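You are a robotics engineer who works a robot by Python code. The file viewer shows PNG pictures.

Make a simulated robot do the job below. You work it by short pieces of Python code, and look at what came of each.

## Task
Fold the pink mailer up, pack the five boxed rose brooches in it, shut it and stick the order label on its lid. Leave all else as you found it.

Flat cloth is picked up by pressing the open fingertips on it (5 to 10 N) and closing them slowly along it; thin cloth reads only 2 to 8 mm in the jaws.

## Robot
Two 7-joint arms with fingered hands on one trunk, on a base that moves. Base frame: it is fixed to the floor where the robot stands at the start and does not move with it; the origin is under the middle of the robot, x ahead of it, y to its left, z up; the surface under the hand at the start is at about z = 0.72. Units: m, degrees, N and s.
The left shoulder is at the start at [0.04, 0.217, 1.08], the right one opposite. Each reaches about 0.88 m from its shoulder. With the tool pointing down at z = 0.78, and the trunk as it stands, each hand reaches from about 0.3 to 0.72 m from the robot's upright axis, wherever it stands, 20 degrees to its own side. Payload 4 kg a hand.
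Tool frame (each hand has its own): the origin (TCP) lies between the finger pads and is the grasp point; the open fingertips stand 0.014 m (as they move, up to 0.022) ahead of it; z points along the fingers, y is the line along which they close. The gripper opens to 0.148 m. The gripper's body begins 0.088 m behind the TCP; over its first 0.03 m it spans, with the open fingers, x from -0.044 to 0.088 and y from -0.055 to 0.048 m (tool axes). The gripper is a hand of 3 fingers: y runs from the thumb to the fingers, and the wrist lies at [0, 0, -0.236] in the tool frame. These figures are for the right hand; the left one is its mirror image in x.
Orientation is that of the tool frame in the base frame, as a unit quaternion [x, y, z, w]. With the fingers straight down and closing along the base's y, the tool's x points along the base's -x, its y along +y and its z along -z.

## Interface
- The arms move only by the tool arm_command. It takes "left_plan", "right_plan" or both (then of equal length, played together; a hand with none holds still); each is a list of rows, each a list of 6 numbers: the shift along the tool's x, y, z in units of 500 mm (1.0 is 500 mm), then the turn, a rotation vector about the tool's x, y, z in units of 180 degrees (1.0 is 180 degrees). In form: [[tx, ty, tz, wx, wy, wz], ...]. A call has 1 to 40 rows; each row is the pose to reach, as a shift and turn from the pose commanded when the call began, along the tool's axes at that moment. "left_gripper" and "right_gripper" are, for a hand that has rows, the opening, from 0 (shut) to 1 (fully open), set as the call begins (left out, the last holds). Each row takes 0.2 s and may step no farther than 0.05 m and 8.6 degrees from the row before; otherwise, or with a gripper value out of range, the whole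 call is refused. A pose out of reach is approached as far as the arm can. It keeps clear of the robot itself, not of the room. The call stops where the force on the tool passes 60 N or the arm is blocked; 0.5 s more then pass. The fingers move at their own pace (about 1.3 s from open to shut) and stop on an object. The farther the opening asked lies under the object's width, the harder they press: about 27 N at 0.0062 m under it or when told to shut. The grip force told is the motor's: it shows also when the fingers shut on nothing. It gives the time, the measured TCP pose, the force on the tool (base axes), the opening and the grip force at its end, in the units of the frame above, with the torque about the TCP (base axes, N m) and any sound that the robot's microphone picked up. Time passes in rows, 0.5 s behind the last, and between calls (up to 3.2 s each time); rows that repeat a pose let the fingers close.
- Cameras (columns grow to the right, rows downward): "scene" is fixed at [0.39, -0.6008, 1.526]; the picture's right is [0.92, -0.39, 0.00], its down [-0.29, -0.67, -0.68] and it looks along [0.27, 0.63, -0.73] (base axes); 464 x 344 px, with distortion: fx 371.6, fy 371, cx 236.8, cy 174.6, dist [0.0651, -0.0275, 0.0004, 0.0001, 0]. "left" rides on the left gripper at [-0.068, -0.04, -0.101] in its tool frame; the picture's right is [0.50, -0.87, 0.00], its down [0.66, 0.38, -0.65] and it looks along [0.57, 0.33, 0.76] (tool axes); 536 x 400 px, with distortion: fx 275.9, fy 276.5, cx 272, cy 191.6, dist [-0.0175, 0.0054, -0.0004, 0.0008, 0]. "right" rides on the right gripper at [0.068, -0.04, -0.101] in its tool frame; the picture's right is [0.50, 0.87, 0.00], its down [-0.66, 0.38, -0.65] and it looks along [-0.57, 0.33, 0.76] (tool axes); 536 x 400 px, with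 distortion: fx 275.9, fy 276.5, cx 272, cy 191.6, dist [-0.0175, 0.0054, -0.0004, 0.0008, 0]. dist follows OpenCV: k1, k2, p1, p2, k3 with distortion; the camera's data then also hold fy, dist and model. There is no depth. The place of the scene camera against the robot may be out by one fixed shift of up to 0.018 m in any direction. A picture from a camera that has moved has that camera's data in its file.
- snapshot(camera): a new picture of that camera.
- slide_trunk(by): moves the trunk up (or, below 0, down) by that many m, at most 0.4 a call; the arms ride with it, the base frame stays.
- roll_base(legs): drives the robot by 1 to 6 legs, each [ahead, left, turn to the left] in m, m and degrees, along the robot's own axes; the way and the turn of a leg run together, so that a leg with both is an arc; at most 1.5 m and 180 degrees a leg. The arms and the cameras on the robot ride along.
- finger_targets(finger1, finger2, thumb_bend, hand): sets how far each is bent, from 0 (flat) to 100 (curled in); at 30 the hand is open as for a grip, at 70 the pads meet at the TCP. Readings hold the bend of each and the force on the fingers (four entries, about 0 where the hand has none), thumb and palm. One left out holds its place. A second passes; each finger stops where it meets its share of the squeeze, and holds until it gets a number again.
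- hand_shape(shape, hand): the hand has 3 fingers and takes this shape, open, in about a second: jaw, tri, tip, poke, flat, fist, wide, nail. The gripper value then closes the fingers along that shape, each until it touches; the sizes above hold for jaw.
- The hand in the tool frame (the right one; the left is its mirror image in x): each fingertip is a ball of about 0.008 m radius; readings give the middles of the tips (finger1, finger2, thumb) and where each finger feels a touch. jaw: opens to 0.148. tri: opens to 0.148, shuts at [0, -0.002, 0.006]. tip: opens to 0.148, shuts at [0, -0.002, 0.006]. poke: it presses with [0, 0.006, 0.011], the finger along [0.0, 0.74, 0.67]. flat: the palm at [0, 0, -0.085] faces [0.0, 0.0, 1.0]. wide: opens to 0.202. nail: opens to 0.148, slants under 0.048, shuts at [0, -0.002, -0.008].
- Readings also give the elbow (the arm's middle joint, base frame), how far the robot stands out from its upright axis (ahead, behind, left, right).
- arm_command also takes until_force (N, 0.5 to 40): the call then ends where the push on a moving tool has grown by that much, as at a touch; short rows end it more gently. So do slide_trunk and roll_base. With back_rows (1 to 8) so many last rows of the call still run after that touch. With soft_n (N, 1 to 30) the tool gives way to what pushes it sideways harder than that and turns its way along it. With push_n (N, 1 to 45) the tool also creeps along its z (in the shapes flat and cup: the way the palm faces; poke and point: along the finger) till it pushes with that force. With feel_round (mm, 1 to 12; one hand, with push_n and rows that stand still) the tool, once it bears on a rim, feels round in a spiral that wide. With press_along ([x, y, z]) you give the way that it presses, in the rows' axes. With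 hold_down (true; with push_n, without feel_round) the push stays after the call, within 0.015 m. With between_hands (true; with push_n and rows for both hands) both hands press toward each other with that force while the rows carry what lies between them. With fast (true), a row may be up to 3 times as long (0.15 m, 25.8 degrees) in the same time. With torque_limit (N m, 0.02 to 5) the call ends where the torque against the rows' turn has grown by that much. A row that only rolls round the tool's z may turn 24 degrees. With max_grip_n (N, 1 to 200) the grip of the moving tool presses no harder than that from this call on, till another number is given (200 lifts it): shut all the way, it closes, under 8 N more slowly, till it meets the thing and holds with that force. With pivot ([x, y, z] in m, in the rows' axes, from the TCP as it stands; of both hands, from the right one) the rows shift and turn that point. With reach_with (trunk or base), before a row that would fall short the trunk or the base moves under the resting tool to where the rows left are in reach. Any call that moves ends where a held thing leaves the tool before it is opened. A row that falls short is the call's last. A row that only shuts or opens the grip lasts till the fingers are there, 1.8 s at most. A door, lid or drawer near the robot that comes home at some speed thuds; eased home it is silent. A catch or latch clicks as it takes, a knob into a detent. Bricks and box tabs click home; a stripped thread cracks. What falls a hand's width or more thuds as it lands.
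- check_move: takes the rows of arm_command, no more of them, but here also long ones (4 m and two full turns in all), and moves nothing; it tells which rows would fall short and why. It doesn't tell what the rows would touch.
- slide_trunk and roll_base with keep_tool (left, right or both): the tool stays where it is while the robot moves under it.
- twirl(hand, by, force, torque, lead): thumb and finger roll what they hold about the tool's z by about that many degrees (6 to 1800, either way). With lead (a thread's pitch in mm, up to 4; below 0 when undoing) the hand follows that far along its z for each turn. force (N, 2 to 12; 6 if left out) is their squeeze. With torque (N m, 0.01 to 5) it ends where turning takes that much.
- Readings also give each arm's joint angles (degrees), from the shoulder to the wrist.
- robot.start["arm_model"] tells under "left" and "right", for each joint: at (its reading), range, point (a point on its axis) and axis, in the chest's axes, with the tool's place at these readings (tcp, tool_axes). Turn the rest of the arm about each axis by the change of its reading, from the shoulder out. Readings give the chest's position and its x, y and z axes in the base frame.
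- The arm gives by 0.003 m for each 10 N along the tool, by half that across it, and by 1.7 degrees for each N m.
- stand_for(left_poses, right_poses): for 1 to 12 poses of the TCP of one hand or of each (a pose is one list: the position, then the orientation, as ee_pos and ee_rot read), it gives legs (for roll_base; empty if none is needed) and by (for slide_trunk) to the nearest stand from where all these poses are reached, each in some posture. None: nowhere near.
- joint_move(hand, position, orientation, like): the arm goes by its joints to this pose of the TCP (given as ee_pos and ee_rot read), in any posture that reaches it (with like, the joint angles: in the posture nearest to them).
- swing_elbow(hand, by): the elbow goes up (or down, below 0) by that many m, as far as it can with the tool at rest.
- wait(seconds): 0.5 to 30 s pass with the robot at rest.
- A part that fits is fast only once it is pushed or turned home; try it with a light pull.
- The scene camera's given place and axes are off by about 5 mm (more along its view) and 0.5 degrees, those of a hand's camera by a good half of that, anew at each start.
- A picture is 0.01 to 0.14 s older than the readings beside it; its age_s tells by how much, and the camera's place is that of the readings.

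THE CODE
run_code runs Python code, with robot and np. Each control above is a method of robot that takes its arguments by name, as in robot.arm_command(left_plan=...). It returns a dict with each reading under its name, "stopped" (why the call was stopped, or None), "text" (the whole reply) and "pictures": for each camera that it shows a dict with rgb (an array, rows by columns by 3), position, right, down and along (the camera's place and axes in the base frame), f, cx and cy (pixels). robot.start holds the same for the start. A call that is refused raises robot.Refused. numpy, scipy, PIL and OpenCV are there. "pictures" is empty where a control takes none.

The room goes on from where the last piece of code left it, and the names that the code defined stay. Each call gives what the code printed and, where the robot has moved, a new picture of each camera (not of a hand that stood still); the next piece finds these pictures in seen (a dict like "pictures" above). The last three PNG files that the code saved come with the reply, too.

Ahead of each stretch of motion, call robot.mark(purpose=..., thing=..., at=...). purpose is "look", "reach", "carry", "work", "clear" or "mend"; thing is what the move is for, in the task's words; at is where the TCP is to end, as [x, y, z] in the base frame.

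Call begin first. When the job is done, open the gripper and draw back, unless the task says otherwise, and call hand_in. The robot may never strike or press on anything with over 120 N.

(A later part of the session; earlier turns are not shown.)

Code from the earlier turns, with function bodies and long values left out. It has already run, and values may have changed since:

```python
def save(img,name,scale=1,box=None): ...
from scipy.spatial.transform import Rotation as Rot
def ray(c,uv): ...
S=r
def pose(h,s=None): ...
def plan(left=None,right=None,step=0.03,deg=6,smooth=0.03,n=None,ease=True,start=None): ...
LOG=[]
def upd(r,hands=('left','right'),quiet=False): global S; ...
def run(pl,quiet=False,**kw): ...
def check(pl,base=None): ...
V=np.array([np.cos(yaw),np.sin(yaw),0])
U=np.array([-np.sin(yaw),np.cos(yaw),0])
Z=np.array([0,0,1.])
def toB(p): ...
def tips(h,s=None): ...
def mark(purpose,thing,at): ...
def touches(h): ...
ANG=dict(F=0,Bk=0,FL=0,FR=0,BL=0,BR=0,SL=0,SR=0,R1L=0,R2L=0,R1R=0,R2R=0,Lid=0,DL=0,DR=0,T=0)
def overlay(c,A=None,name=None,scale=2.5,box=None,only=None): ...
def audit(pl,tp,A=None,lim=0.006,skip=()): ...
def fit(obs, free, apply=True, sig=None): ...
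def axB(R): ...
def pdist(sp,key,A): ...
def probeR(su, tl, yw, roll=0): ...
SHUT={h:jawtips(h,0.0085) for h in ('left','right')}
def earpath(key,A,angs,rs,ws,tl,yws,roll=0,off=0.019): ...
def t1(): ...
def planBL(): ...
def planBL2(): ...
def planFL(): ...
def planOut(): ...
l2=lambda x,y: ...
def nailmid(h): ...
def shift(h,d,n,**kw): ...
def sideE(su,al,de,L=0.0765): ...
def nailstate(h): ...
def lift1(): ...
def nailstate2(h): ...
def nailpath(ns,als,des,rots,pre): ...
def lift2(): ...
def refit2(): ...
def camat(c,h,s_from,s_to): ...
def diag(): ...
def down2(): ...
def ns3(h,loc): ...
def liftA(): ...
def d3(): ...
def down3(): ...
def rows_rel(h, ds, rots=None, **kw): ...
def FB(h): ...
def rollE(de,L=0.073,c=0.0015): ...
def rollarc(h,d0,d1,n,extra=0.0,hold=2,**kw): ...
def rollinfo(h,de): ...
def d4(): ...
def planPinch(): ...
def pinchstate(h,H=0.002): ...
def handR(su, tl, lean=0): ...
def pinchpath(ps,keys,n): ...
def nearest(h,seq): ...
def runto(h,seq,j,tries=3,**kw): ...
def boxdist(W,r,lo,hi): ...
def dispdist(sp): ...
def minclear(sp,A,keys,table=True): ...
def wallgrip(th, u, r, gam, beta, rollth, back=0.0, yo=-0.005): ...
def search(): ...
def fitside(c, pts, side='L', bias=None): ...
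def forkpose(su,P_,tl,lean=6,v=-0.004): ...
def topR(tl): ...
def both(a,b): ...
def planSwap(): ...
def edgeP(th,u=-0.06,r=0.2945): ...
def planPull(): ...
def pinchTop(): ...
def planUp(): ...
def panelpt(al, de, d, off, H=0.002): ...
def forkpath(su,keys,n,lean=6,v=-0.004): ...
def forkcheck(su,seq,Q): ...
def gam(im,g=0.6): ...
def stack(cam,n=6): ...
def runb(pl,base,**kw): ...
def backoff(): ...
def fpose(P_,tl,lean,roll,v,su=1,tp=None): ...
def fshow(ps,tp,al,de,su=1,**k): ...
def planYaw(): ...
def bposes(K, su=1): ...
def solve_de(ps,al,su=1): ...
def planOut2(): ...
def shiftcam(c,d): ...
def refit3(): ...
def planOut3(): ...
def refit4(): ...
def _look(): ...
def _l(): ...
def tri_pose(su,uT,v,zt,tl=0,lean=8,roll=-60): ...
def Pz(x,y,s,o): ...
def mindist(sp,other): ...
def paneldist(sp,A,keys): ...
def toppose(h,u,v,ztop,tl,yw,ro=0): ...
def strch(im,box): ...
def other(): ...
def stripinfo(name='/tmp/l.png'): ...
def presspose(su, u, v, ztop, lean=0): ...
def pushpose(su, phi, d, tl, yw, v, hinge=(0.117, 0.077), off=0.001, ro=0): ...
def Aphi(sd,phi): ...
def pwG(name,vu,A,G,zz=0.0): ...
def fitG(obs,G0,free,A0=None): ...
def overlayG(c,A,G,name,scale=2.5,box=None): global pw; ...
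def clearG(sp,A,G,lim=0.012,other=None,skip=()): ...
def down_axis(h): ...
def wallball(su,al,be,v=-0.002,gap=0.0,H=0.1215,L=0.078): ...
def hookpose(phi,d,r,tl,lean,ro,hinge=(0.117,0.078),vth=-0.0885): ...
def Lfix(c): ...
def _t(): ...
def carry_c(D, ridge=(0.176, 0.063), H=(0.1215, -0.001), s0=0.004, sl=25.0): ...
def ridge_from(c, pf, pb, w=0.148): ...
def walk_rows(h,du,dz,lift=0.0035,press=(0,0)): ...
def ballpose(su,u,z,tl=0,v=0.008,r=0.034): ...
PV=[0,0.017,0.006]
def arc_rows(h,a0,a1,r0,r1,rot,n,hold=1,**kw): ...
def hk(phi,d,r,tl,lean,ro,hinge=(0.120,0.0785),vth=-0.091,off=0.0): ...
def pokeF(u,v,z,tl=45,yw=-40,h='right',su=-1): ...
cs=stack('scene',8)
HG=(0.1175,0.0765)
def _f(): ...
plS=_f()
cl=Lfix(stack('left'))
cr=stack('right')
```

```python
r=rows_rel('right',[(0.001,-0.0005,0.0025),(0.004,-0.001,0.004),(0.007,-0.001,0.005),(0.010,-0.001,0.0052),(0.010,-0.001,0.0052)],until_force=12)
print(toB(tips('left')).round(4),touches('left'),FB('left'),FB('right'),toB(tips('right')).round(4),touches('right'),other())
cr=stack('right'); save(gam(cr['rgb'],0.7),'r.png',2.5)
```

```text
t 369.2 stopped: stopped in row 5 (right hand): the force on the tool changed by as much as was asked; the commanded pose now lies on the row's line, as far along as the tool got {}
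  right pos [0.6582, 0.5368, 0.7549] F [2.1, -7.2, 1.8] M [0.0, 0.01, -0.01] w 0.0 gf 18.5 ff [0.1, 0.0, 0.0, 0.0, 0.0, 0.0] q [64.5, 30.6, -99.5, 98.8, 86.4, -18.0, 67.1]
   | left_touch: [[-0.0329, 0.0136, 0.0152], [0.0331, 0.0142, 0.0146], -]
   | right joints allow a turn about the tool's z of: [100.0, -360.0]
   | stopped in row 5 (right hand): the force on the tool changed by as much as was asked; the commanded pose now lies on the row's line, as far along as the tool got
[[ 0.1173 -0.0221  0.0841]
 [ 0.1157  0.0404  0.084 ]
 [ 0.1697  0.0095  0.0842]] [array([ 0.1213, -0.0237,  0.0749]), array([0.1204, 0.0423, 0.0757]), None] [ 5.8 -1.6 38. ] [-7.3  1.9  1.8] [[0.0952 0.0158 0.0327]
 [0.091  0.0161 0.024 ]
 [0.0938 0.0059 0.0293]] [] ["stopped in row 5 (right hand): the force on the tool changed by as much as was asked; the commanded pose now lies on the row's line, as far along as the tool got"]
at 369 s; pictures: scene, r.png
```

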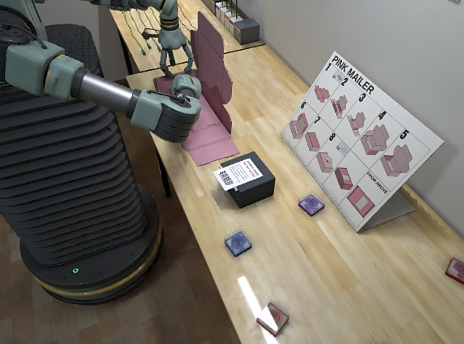

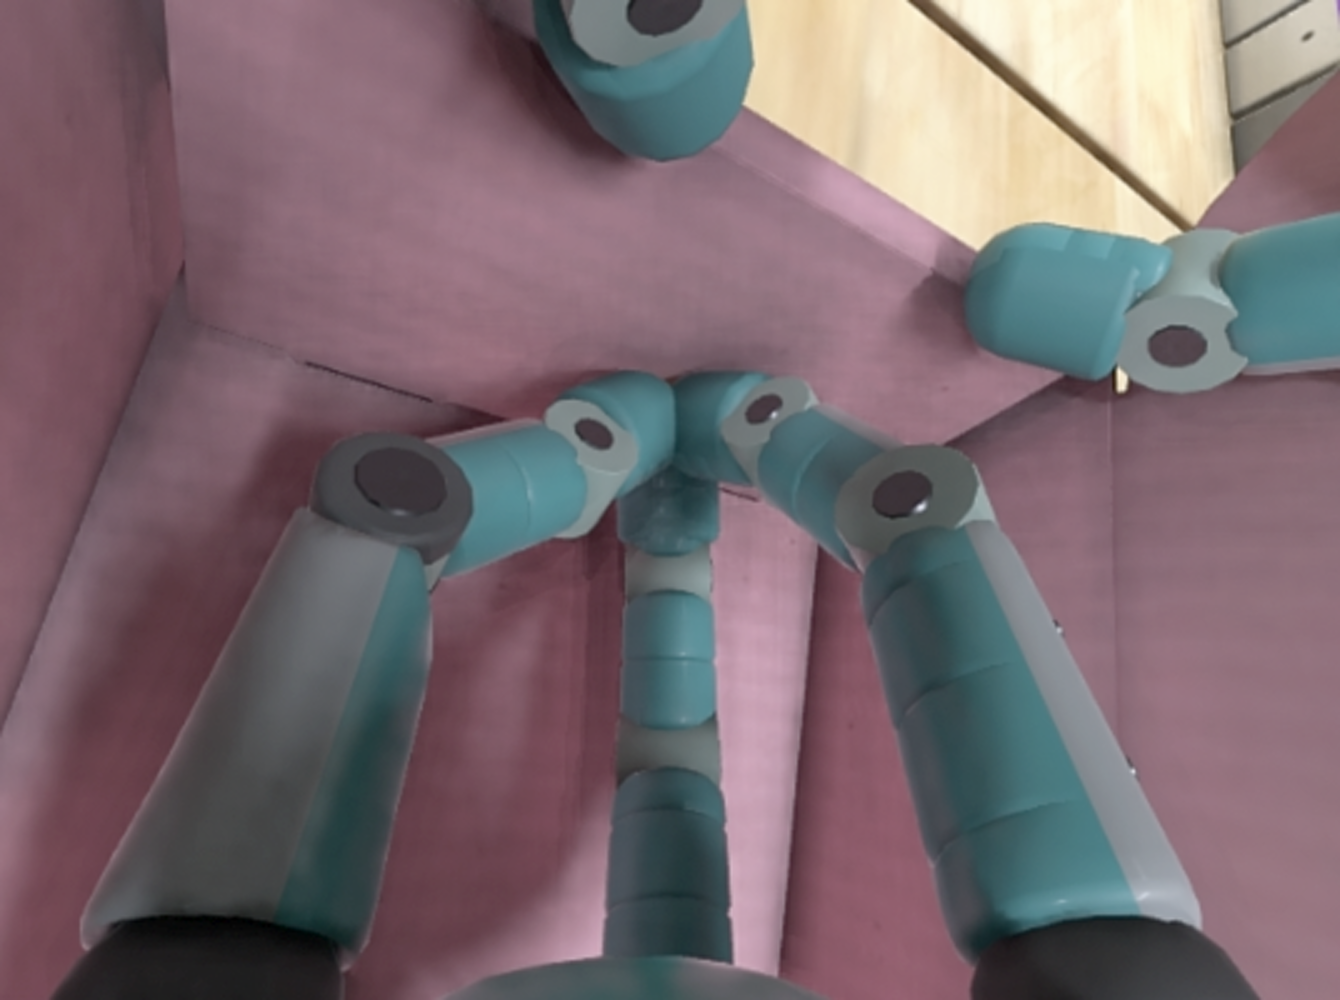

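```python
r=rows_rel('left',[(0,0,0.0003),(0,0,0.0008),(0,0,0.0015),(0,0,0.002),(0,0,0.002),(0,0,0.002)],rots=[-4,-10,-15,-18,-18,-18],pivot=[0,0.0135,0.015],push_n=15,press_along=down_axis('left'),hold_down=True)
print(toB(tips('left')).round(4),touches('left'),FB('left'),FB('right'),toB(tips('right')).round(4),touches('right'),other(),axB(pose('left')[1]))
cr=stack('right'); save(gam(cr['rgb'],0.7),'r.png',2.5)
```

```text
t 370.9 stopped: None {}
  left pos [0.6545, 0.5847, 0.7925] F [-0.3, 0.1, 0.1] M [0.01, 0.02, 0.01] w 0.0533 gf 0.0 ff [0.1, 0.0, 0.0, 0.0, 0.0, 0.0] q [47.7, 30.7, -48.4, 108.7, 109.6, -123.3, 14.9]
   | left_mean force: [0.41, 0.2, -0.17]
   | right_mean force: [0.12, -0.47, 0.79]
   | left joints allow a turn about the tool's z of: [200.0, -160.0]
[[ 0.1184 -0.0212  0.0703]
 [ 0.1178  0.0404  0.0702]
 [ 0.1684  0.0094  0.0548]] [] [ 0.1 -0.3  0.1] [-0.3  0.4 -0.3] [[0.0992 0.0167 0.0344]
 [0.0944 0.0173 0.0234]
 [0.0972 0.0071 0.0288]] [] [] [[-0.    1.    0.  ]
 [-0.96 -0.    0.29]
 [-0.29  0.   -0.96]]
at 371 s; pictures: scene, left, r.png
```

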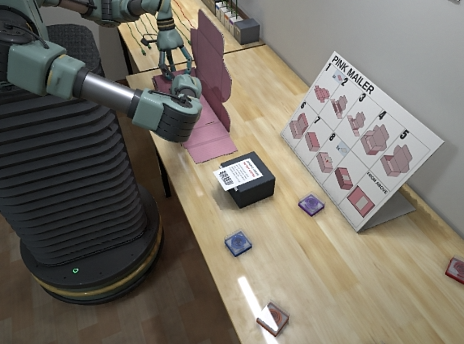

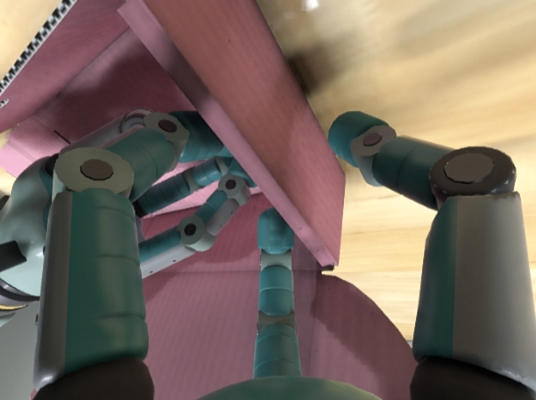

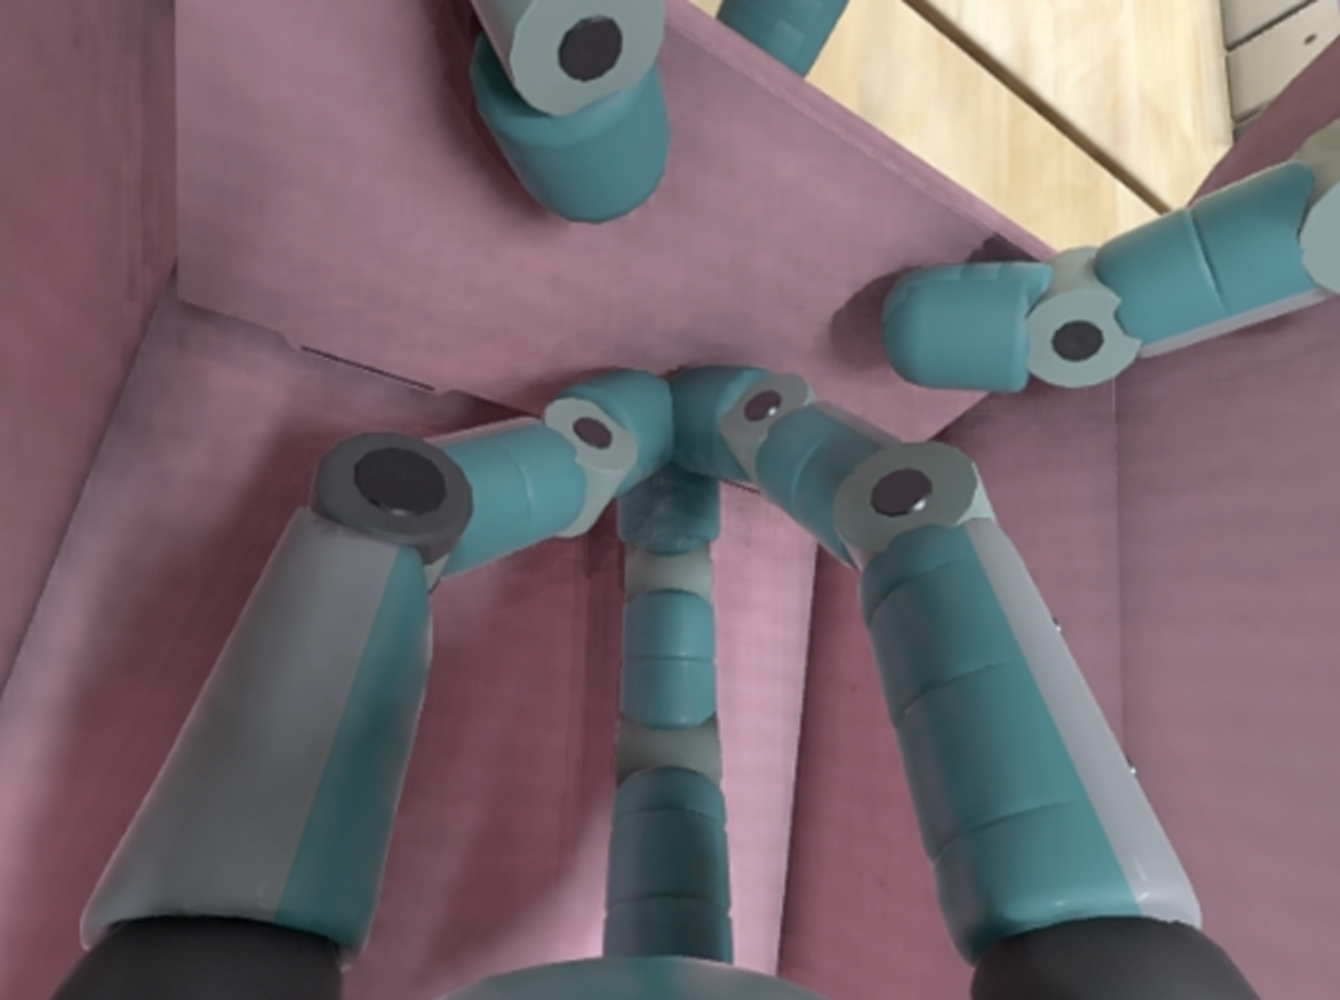

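```python
cl=Lfix(stack('left')); cs=stack('scene',8)
overlay(dict(cl,rgb=gam(cl['rgb'],0.8)),dict(ANG,R1L=60,R2L=105),'l.png',2.5,None,['SL','R1L','R2L','base','F','Bk'])
overlay(cs,None,'s.png',6,(110,0,310,180)); save(gam(cl['rgb'],0.8),'a.png',3,(0,0,400,330))
print(S['text'])
```

```text
t: 370.9
left_ee_pos: [0.6545, 0.5847, 0.7925]
left_ee_rot: [0.989, 0.016, 0.003, 0.144]
left_force: [-0.3, 0.1, 0.1]
left_mean force: [0.41, 0.2, -0.17]
left_still pressing with: 15
left_moment: [0.01, 0.02, 0.01]
left_gripper_width: 0.0533
left_gripper_force: 0.0
left_shape: jaw
left_bend: [56.0, 55.0, 56.0]
left_finger forces: [0.1, 0.0, 0.0, 0.0, 0.0, 0.0]
left_fingertips: [[-0.0303, 0.0175, 0.0054], [0.0313, 0.018, 0.0057], [0.0002, -0.0349, 0.006]]
left_joint angles: [47.7, 30.7, -48.4, 108.7, 109.6, -123.3, 14.9]
left_elbow: [0.4879, 0.8588, 0.9193]
right_ee_pos: [0.6593, 0.5403, 0.7543]
right_ee_rot: [0.638, 0.6, 0.387, -0.289]
right_force: [0.4, -0.3, -0.3]
right_mean force: [0.12, -0.47, 0.79]
right_moment: [0.02, 0.04, 0.02]
right_gripper_width: 0.0
right_gripper_force: 17.9
right_shape: jaw
right_bend: [71.0, 70.0, 71.0]
right_finger forces: [0.0, 0.0, 0.0, 0.1, 0.0, 0.0]
right_fingertips: [[0.0056, 0.0034, 0.0055], [-0.0062, 0.0036, 0.0075], [-0.0002, -0.0063, 0.0052]]
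right_joint angles: [64.4, 30.4, -99.4, 99.0, 85.6, -18.1, 67.9]
right_elbow: [0.5217, 0.0982, 0.9778]
left joints allow a turn about the tool's z of: [200.0, -160.0]
trunk travel left (down, up): [-0.297, 0.209]
robot x, y, heading: [0.1934, 0.4754, -0.4]
stands out: [0.529, 0.276, 0.46, 0.444]
chest position: [0.1959, 0.4759, 1.1256]
chest axes: [[1.0, -0.0047, -0.0044], [0.0047, 1.0, -0.0001], [0.0044, 0.0001, 1.0]]
at 371 s; pictures: l.png, s.png, a.png
```

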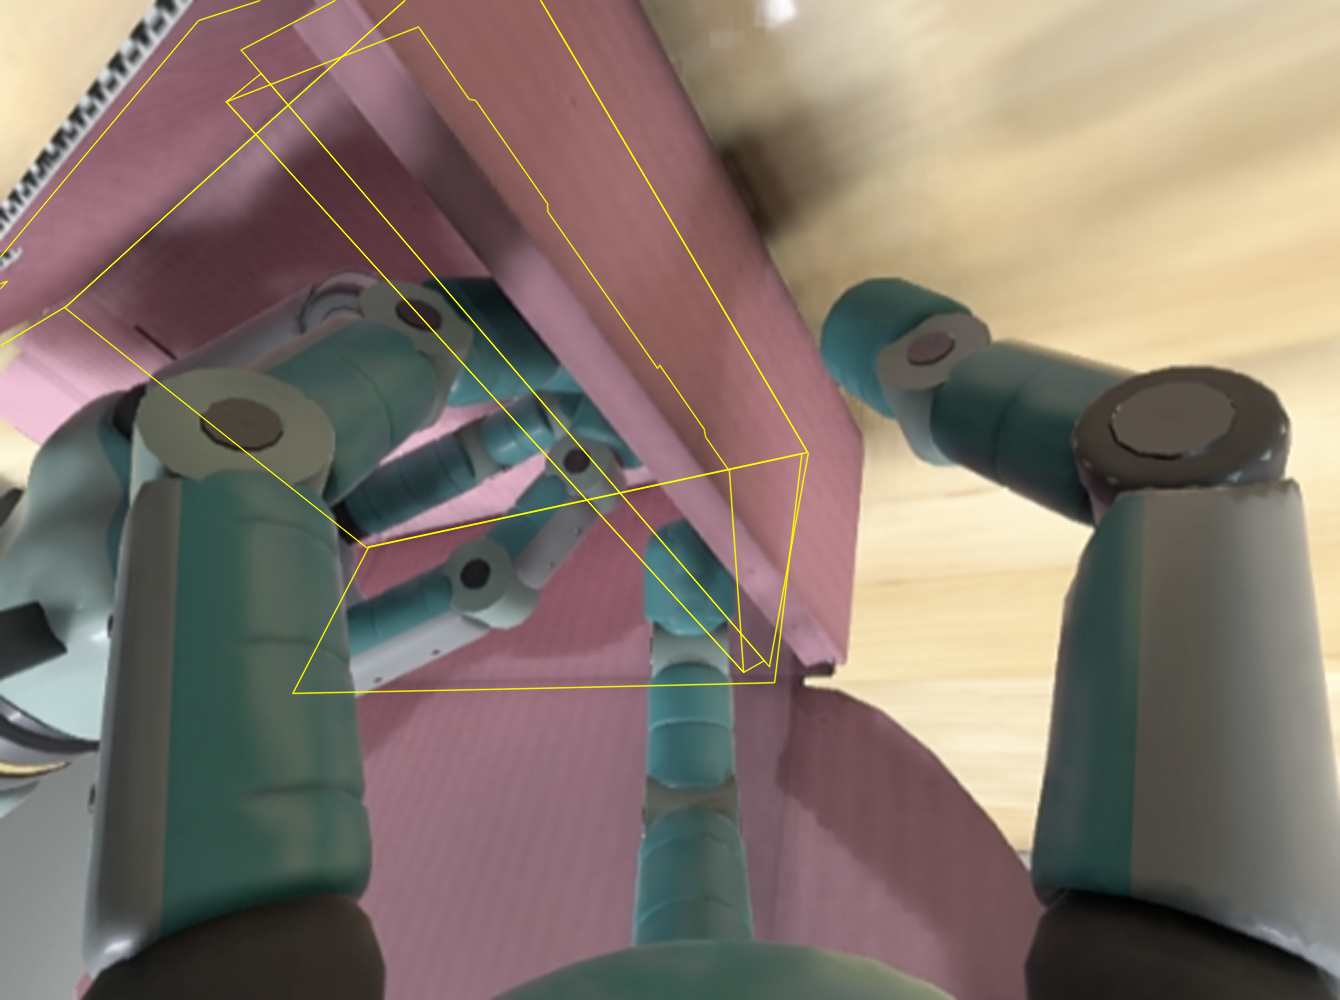

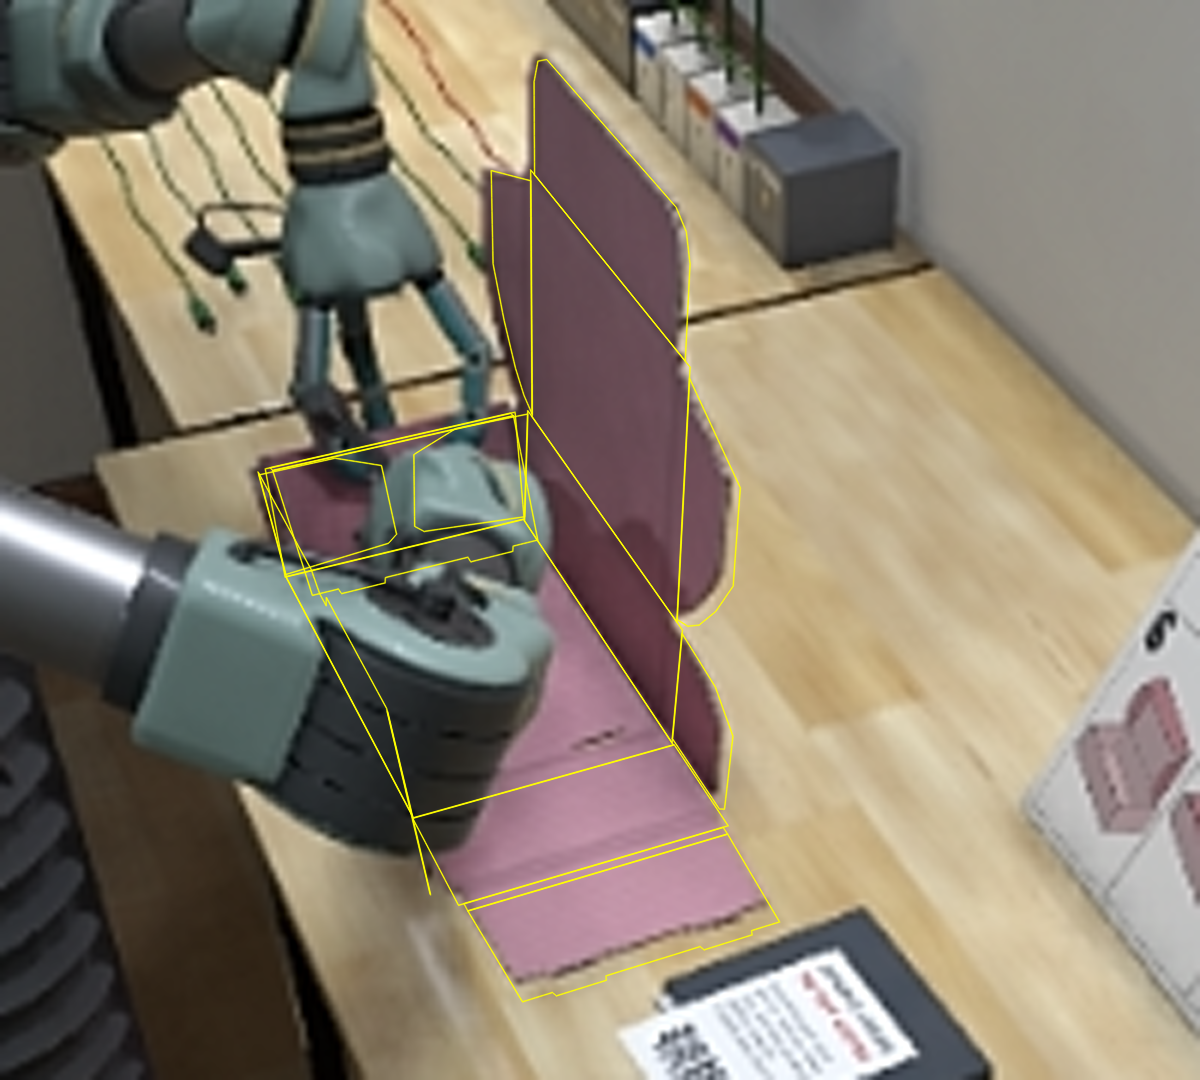

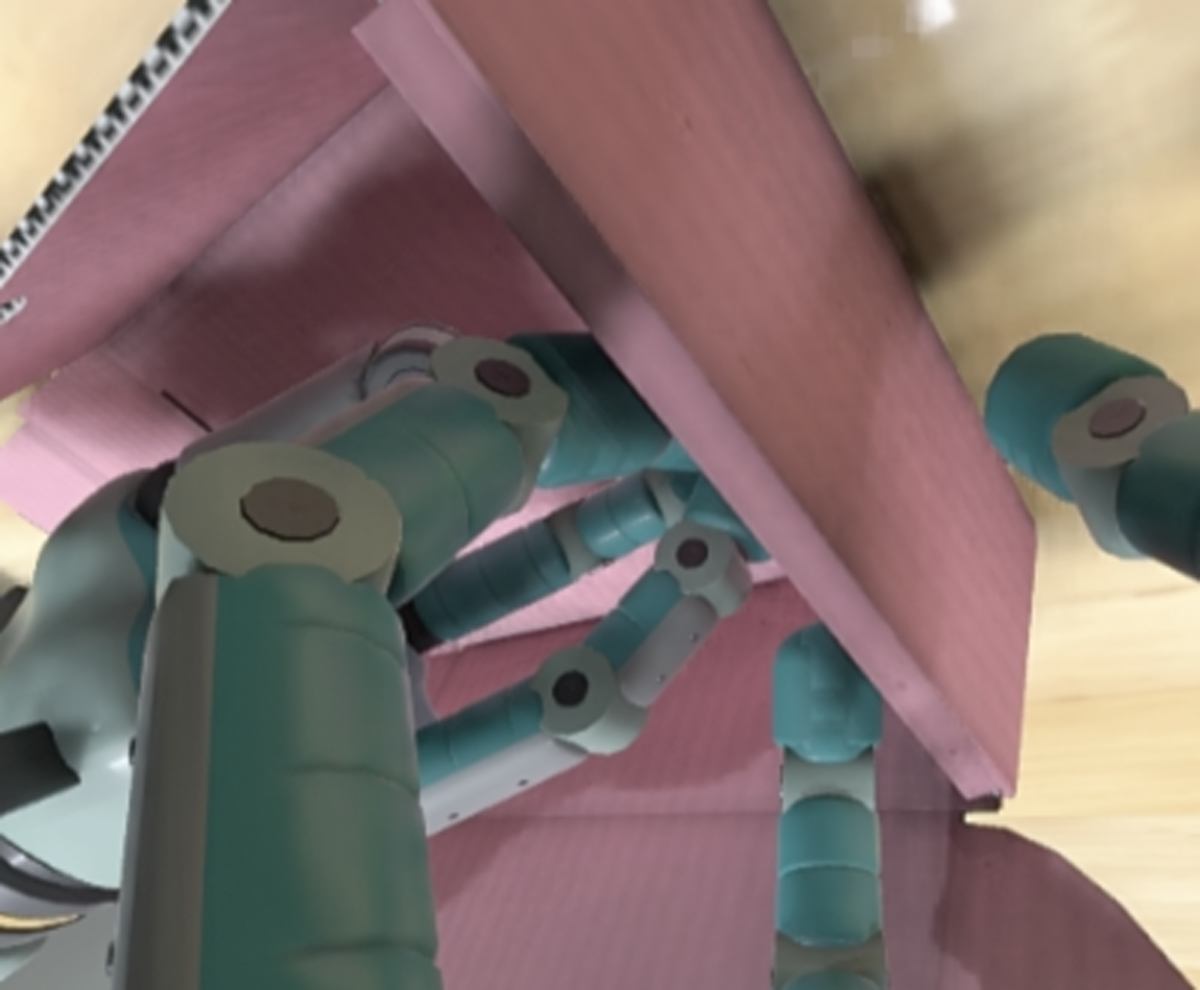

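```python
def hit(c,px,axis,val):
    v=ray(c,[px])[0]; p0=toB(c['position']); d=np.array([v@U,v@V,v[2]]); return (p0+d*(val-p0[axis])/d[axis]).round(4)
def _f():
    s=LOG[-2]; p,R=pose('right',s); p1,R1=pose('right'); Q=R*R1.inv()
    c0=dict(cr,position=p+Q.apply(np.array(cr['position'])-p1),right=Q.apply(cr['right']),down=Q.apply(cr['down']),along=Q.apply(cr['along']))
    P=lambda x,y:Pz(x,y,2.5,(0,0))
    print('cam',toB(c0['position']))
    for nm,px in (('tab a',(305,363)),('tab b',(432,401)),('tab c',(722,490)),('tab d',(757,499)),('corner',(187,318)),('crease',(0,740)),('crease',(178,280)),('back crease',(782,960)),('back crease',(818,545))):
        print('loaded',nm,hit(c0,P(*px),2,0.0),hit(c0,P(*px),2,0.002))
    for nm,px in (('ridge',(740,150)),('ridge',(935,272)),('outer',(745,108)),('outer',(985,245))): print('loaded',nm,hit(c0,P(*px),2,0.076))
    for nm,px in (('tab a',(302,347)),('tab b',(435,389)),('tab c',(722,482)),('tab d',(760,492)),('corner',(179,299)),('crease',(0,745)),('crease',(176,268))):
        print('now',nm,hit(cr,P(*px),2,0.0),hit(cr,P(*px),2,0.005),hit(cr,P(*px),2,0.01))
    l=lambda x,y:Pz(x,y,3,(0,0)); zz=-0.0018
    obs=[(cl,l(353,30),'R1L',(-0.074,0.2015),zz),(cl,l(968,798),'R1L',(0.074,0.2015),zz),(cl,l(1016,793),'SL',(0.077,0.1955),zz),(cl,l(435,0),'SL',[(-0.077,0.1955),(0.077,0.1955)],zz),(cl,l(780,450),'SL',[(-0.077,0.1955),(0.077,0.1955)],zz),
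      (cl,l(1036,527),'SL',(0.077,0.1205),zz),(cl,l(768,0),'SL',[(-0.077,0.1205),(0.077,0.1205)],zz)]
    fit(obs,['SL','R1L','x','y','yaw'],apply=False)
    for nm,px,z in (('back bottom',(1036,527),-0.0005),('bottom',(768,0),-0.0005),('back top',(1016,793),0.076),('top',(435,0),0.076),('ridge f',(353,30),0.079),('ridge b',(968,798),0.079)): print(nm,hit(cl,l(*px),2,z))
    print(ridge_from(cl,l(353,30),l(968,798)))
_f()
```

```text
cam [ 0.047  -0.0454  0.1408]
loaded tab a [ 0.0918 -0.0521  0.    ] [ 0.0912 -0.052   0.002 ]
loaded tab b [ 0.092  -0.0286  0.    ] [ 0.0914 -0.0289  0.002 ]
loaded tab c [0.0919 0.0426 0.    ] [0.0913 0.0413 0.002 ]
loaded tab d [0.0924 0.0534 0.    ] [0.0917 0.052  0.002 ]
loaded corner [ 0.0934 -0.0715  0.    ] [ 0.0927 -0.0712  0.002 ]
loaded crease [ 0.0229 -0.0749  0.    ] [ 0.0232 -0.0745  0.002 ]
loaded crease [ 0.0996 -0.0747  0.    ] [ 0.0989 -0.0743  0.002 ]
loaded back crease [-0.0131  0.076   0.    ] [-0.0123  0.0743  0.002 ]
loaded back crease [0.0851 0.0749 0.    ] [0.0845 0.0732 0.002 ]
loaded ridge [ 0.1125 -0.0091  0.076 ]
loaded ridge [0.1113 0.028  0.076 ]
loaded outer [ 0.1192 -0.0093  0.076 ]
loaded outer [0.1216 0.0395 0.076 ]
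now tab a [ 0.098  -0.0522  0.    ] [ 0.0963 -0.0519  0.005 ] [ 0.0946 -0.0516  0.01  ]
now tab b [ 0.098  -0.0276  0.    ] [ 0.0962 -0.0282  0.005 ] [ 0.0945 -0.0287  0.01  ]
now tab c [0.0973 0.043  0.    ] [0.0956 0.0399 0.005 ] [0.094  0.0368 0.01  ]
now tab d [0.0978 0.0547 0.    ] [0.0961 0.0512 0.005 ] [0.0944 0.0477 0.01  ]
now corner [ 0.0996 -0.0724  0.    ] [ 0.0978 -0.0713  0.005 ] [ 0.096  -0.0703  0.01  ]
now crease [ 0.0257 -0.0733  0.    ] [ 0.0266 -0.0723  0.005 ] [ 0.0275 -0.0712  0.01  ]
now crease [ 0.1049 -0.0744  0.    ] [ 0.1029 -0.0733  0.005 ] [ 0.101  -0.0722  0.01  ]
fit [0.6491 0.4648] 2.1 {'SL': 88.8, 'R1L': 83.0} res [ 1.2 -1.6  1.6  0.7  0.1  0.3  0.2 -4.1  0.7 -0.  -0.7]
back bottom [ 0.1389  0.0766 -0.0005]
bottom [ 0.1394 -0.0515 -0.0005]
back top [0.1421 0.0742 0.076 ]
top [ 0.1415 -0.0722  0.076 ]
ridge f [ 0.1338 -0.0744  0.079 ]
ridge b [0.1343 0.0701 0.079 ]
[[ 0.1321 -0.0747  0.0772]
 [ 0.1326  0.0733  0.0772]]
at 371 s; pictures: none, as the robot has not moved
```

```python
r=upd(robot.wait(seconds=0.5)); print(toB(tips('left')).round(4),FB('left'),FB('right'),toB(tips('right')).round(4))
cl=Lfix(stack('left')); save(gam(cl['rgb'],0.8),'a.png',3,(0,0,400,330))
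```

```text
t 371.5 stopped: None {}
  left pos [0.6531, 0.5828, 0.7879] F [0.1, -0.3, 0.5] M [0.01, -0.01, 0.03] w 0.0537 gf 0.0 ff [0.0, 0.1, 0.0, 0.1, 0.0, 0.0] q [47.1, 30.3, -48.4, 108.3, 108.7, -123.0, 14.4]
  right pos [0.6593, 0.5402, 0.7542] F [-0.3, 0.0, 0.7] M [-0.03, 0.0, -0.01] w 0.0 gf 17.8 ff [0.1, 0.0, 0.0, 0.0, 0.0, 0.0] q [64.4, 30.4, -99.4, 99.0, 85.6, -18.1, 67.9]
   | left_mean force: [-0.26, -0.45, -0.25]
   | right_mean force: [0.4, -1.02, 0.64]
[[ 0.1166 -0.0227  0.0657]
 [ 0.1158  0.0389  0.0657]
 [ 0.1665  0.008   0.0501]] [-0.3  0.1  0.5] [ 0.  -0.3  0.7] [[0.0991 0.0167 0.0343]
 [0.0943 0.0173 0.0233]
 [0.0971 0.0071 0.0287]]
at 372 s; pictures: scene, left, a.png
```

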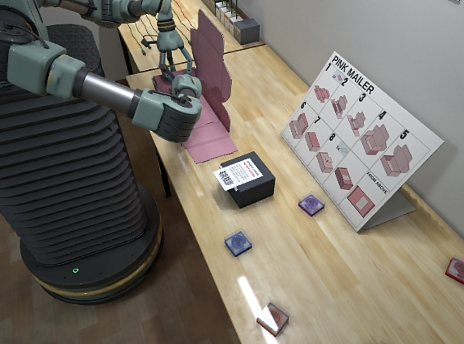

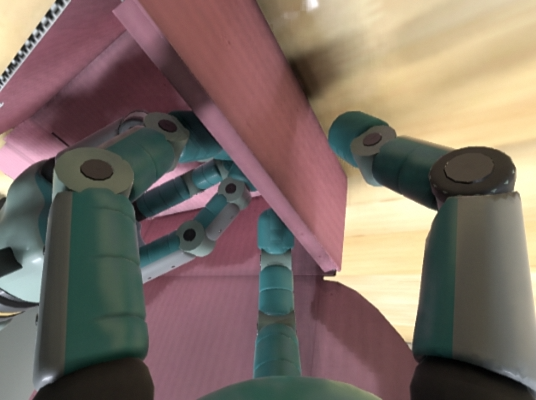

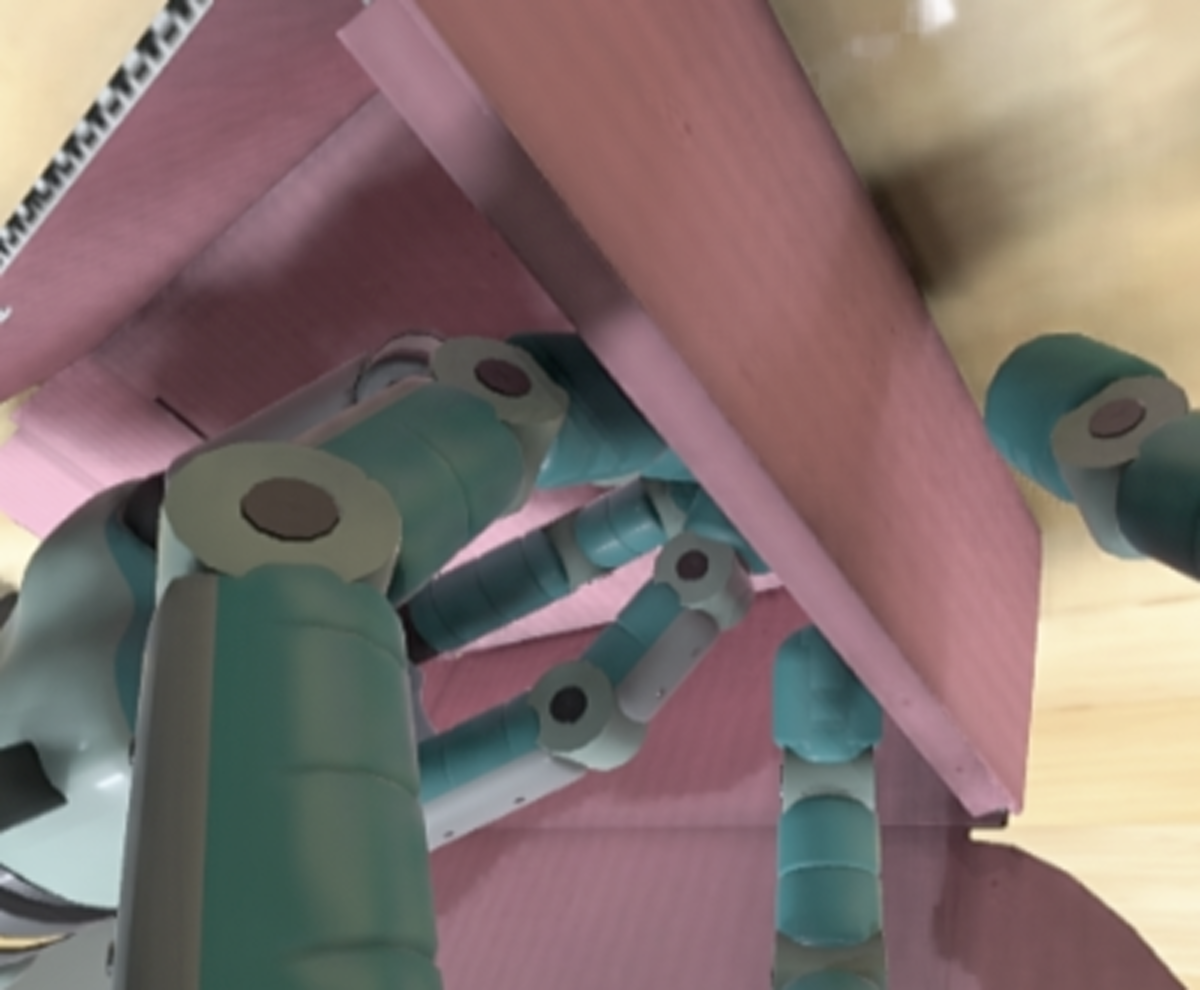

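```python
print(ridge_from(cl,Pz(337,35,3,(0,0)),Pz(972,817,3,(0,0))))
mark('mend','top of the left side wall',ballpose(1,0.134,0.088,2)[0])
r=rows_rel('left',[(0.001,0,0.008),(0.002,0,0.02),(0.004,0,0.033)],rots=[1,4,7],pivot=PV)
print(toB(tips('left')).round(4))
pl=plan(left=[ballpose(1,0.124,0.098,5),ballpose(1,0.134,0.094,2)],step=0.012,smooth=0.006)
audit(pl,{},dict(ANG,R1L=65,R2L=92),0.0)
r=run(pl); print(toB(tips('left')).round(4),FB('left'),FB('right'))
cl=Lfix(stack('left')); save(gam(cl['rgb'],0.8),'a.png',3,(0,0,400,330))
cr=stack('right'); save(gam(cr['rgb'],0.7),'r.png',2.5)
```

```text
[[ 0.1322 -0.0743  0.0777]
 [ 0.1323  0.0737  0.0777]]
t 372.8 stopped: None {}
  left pos [0.6544, 0.5858, 0.818] F [0.3, -0.1, -0.7] M [-0.02, 0.04, 0.02] w 0.0537 gf 0.1 ff [0.0, 0.0, 0.0, 0.0, 0.0, 0.0] q [57.2, 30.5, -57.3, 109.3, 115.5, -127.8, 24.9]
   | left joints allow a turn about the tool's z of: [210.0, -160.0]
[[ 0.1195 -0.0212  0.0935]
 [ 0.1194  0.0387  0.0929]
 [ 0.1712  0.0092  0.0842]]
audit 2 rows:
  0 l: f2-tip:other f1-prox=35
t 373.8 stopped: None {}
  left pos [0.6519, 0.5982, 0.8201] F [0.1, -0.1, 0.0] M [-0.01, -0.01, 0.04] w 0.0537 gf 0.1 ff [0.0, 0.0, 0.0, 0.0, 0.1, 0.0] q [62.3, 30.0, -63.9, 108.8, 119.7, -133.2, 31.7]
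   | left joints allow a turn about the tool's z of: [220.0, -150.0]
[[ 0.1325 -0.0233  0.0933]
 [ 0.1323  0.0366  0.0927]
 [ 0.1849  0.0072  0.0907]] [-0.1  0.1  0. ] [-0.4  0.7  1.3]
at 374 s; pictures: scene, left, a.png, r.png
```

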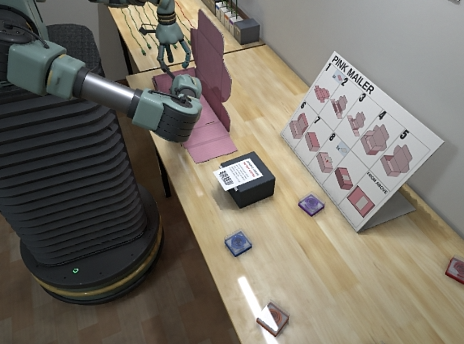

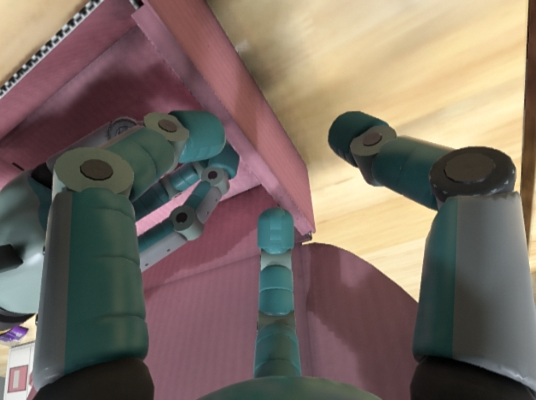

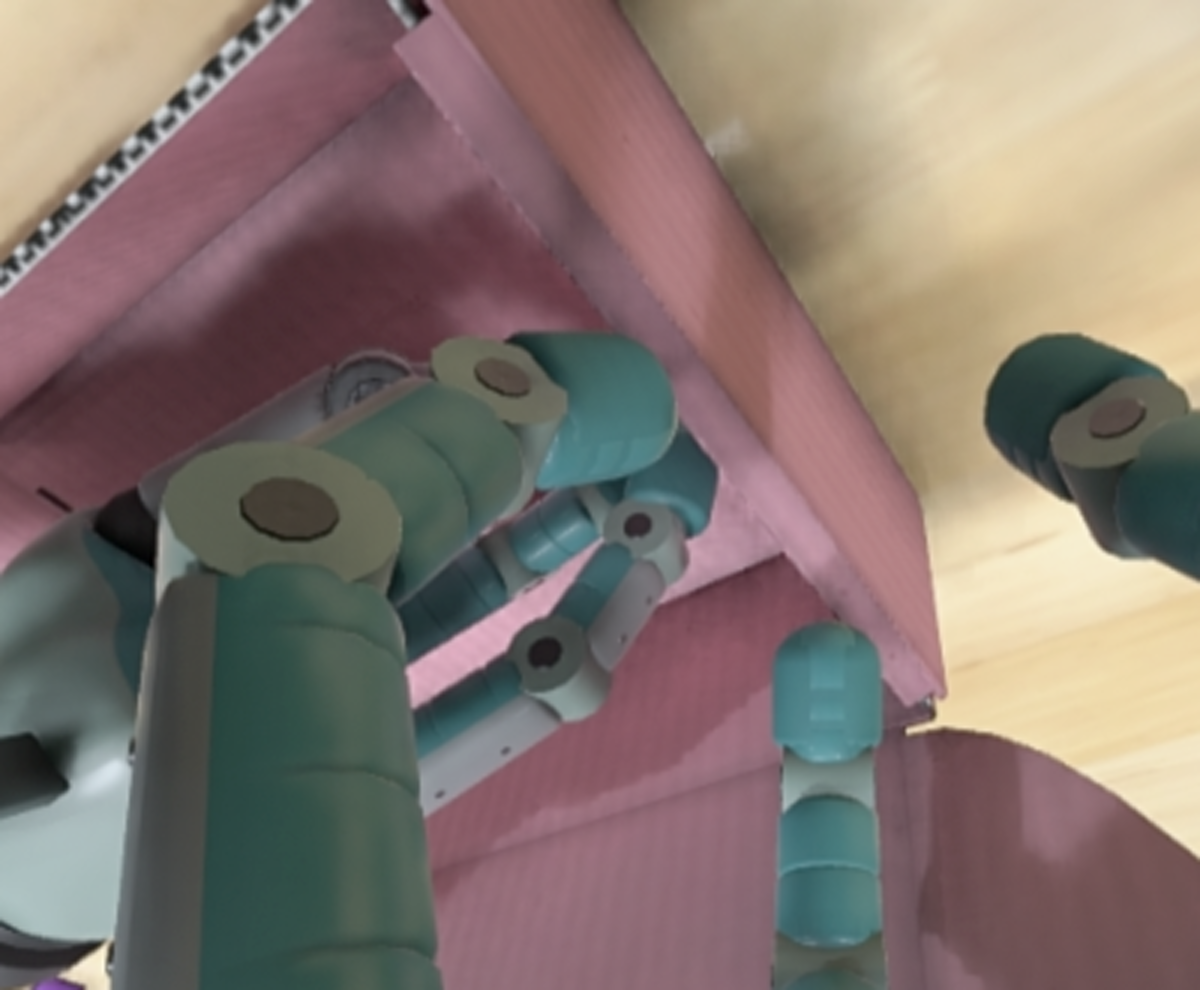

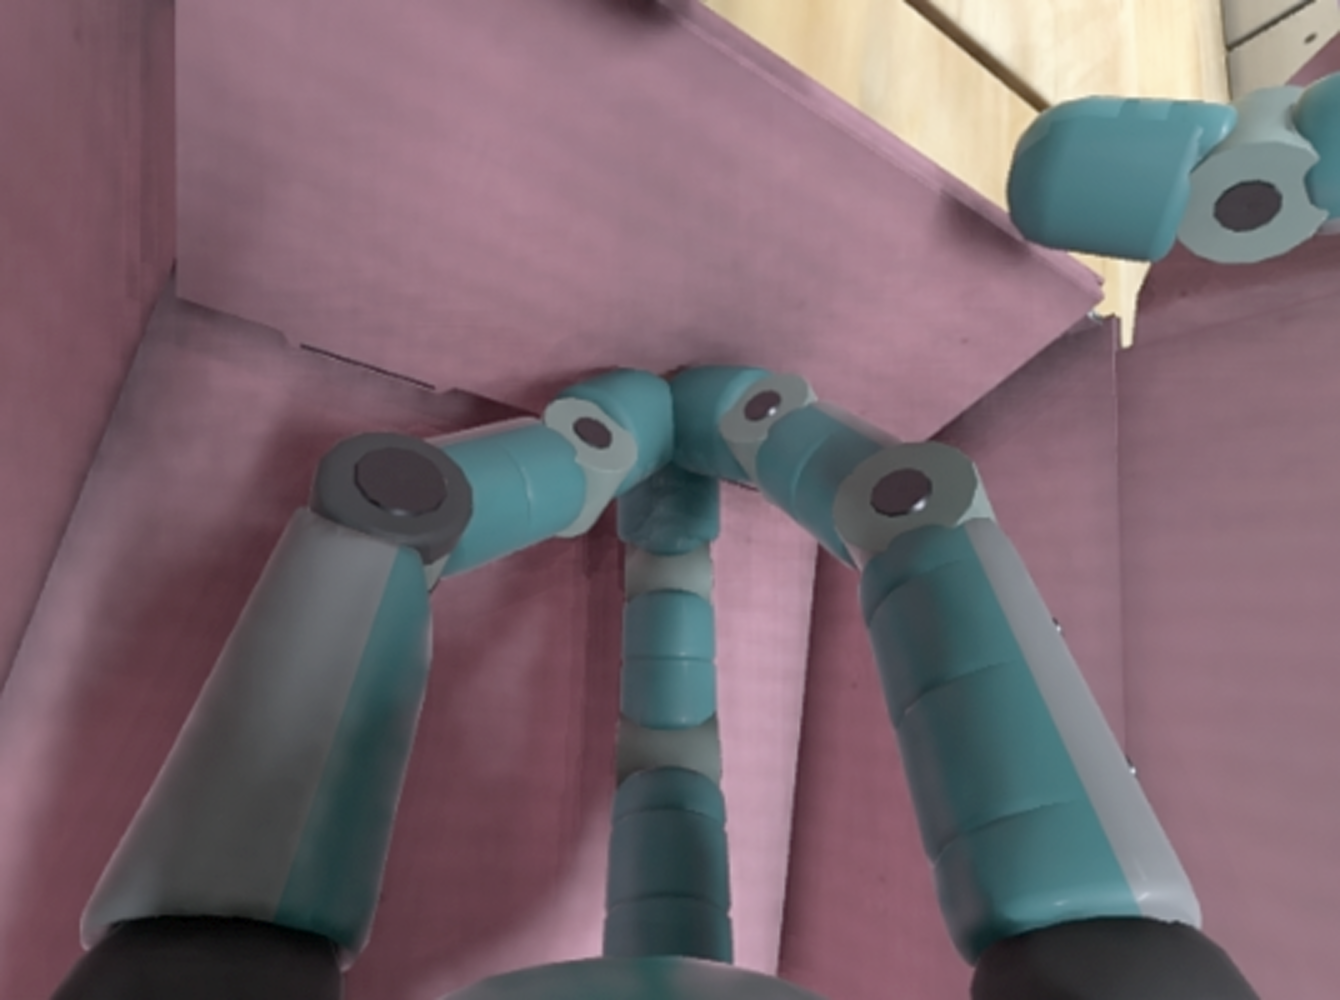

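```python
print(ridge_from(cl,Pz(393,44,3,(0,0)),Pz(908,707,3,(0,0))))
mark('work','left inner wall of the pink mailer',pose('right')[0]+U*0.02)
r=rows_rel('left',[(0.002,0,-0.004),(0.002,0,-0.0075),(0.002,0,-0.009),(0.002,0,-0.009)])
print(toB(tips('left')).round(4),touches('left'),FB('left'),FB('right'))
```

```text
[[ 0.1329 -0.0744  0.0781]
 [ 0.133   0.0736  0.0781]]
t 374.6 stopped: None {}
  left pos [0.6525, 0.5997, 0.8151] F [1.4, -0.7, 3.3] M [-0.07, -0.09, 0.01] w 0.0535 gf 0.0 ff [0.1, 3.1, 0.0, 0.0, 0.0, 0.0] q [61.2, 30.1, -63.5, 108.8, 118.3, -132.9, 30.9]
   | left_touch: [-, [0.0302, 0.0177, 0.0149], -]
   | left joints allow a turn about the tool's z of: [220.0, -150.0]
[[ 0.1339 -0.0226  0.0883]
 [ 0.1335  0.0381  0.0877]
 [ 0.1863  0.0078  0.0856]] [None, array([0.1335, 0.038 , 0.0791]), None] [-0.7  1.4  3.3] [-0.6 -0.1 -0.3]
at 375 s; pictures: scene, left
```

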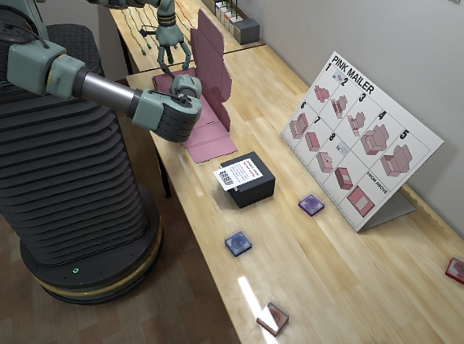

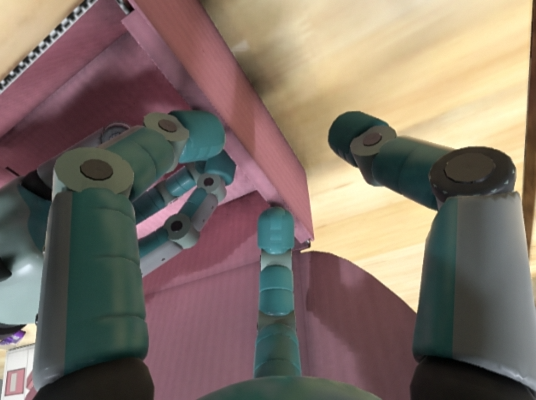

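```python
def mk(h,ds,ws=None,piv=(0,0,0)):
    # rows from the commanded pose: shifts (u,v,z) of the tool point piv, turns as degrees about (U,V,Z)
    p,R=pose(h); rows=[]; a=R.apply(np.array(piv,float))
    for i,d in enumerate(ds):
        w=np.zeros(3) if ws is None else np.radians(ws[i][0]*U+ws[i][1]*V+ws[i][2]*Z)
        t=d[0]*U+d[1]*V+d[2]*Z+a-Rot.from_rotvec(w).apply(a)
        rows.append(list(map(float,np.r_[R.inv().apply(t)/0.5,R.inv().apply(w)/np.pi])))
    return rows
def rows2(L=None,R=None,**kw):
    a={}; n=max(len(x) for x in (L,R) if x)
    if L: a['left_plan']=L+[L[-1]]*(n-len(L))
    if R: a['right_plan']=R+[R[-1]]*(n-len(R))
    return upd(robot.arm_command(**a,**kw),tuple(k[:-5] for k in a),quiet=True)
def st():
    print('t',S['t'],S['stopped'],other())
    for h in ('left','right'): print(h[0],'F',FB(h),'ff',S[h+'_finger forces'],'tips',toB(tips(h)).round(4).tolist(),'touch',[None if t is None else t.round(4).tolist() for t in touches(h)])
r=rows2(mk('left',[(0.0003,0,-0.002)],[(-0.5,0,0)],PV),mk('right',[(0,0,0),(0.002,0,-0.0005),(0.006,0,-0.0013),(0.010,0,-0.002),(0.014,0,-0.0022),(0.017,0,-0.0022),(0.017,0,-0.0022)]))
st()
cr=stack('right'); save(gam(cr['rgb'],0.7),'r.png',2.5)
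```

```text
t 376.7 None []
l F [ 0.3 -1.1  7.2] ff [7.3, 0.7, 0.0, 0.0, 0.1, 0.0] tips [[0.1362, -0.0214, 0.0858], [0.1363, 0.0359, 0.0871], [0.1873, 0.0071, 0.0847]] touch [[0.1354, -0.0222, 0.0775], [0.1372, 0.0359, 0.0783], None]
r F [-2.1  1.  -0.3] ff [0.0, 0.0, 0.0, 0.1, 0.1, 0.1] tips [[0.1142, 0.0162, 0.032], [0.1103, 0.017, 0.0225], [0.1131, 0.0069, 0.0279]] touch []
at 377 s; pictures: scene, right, r.png
```

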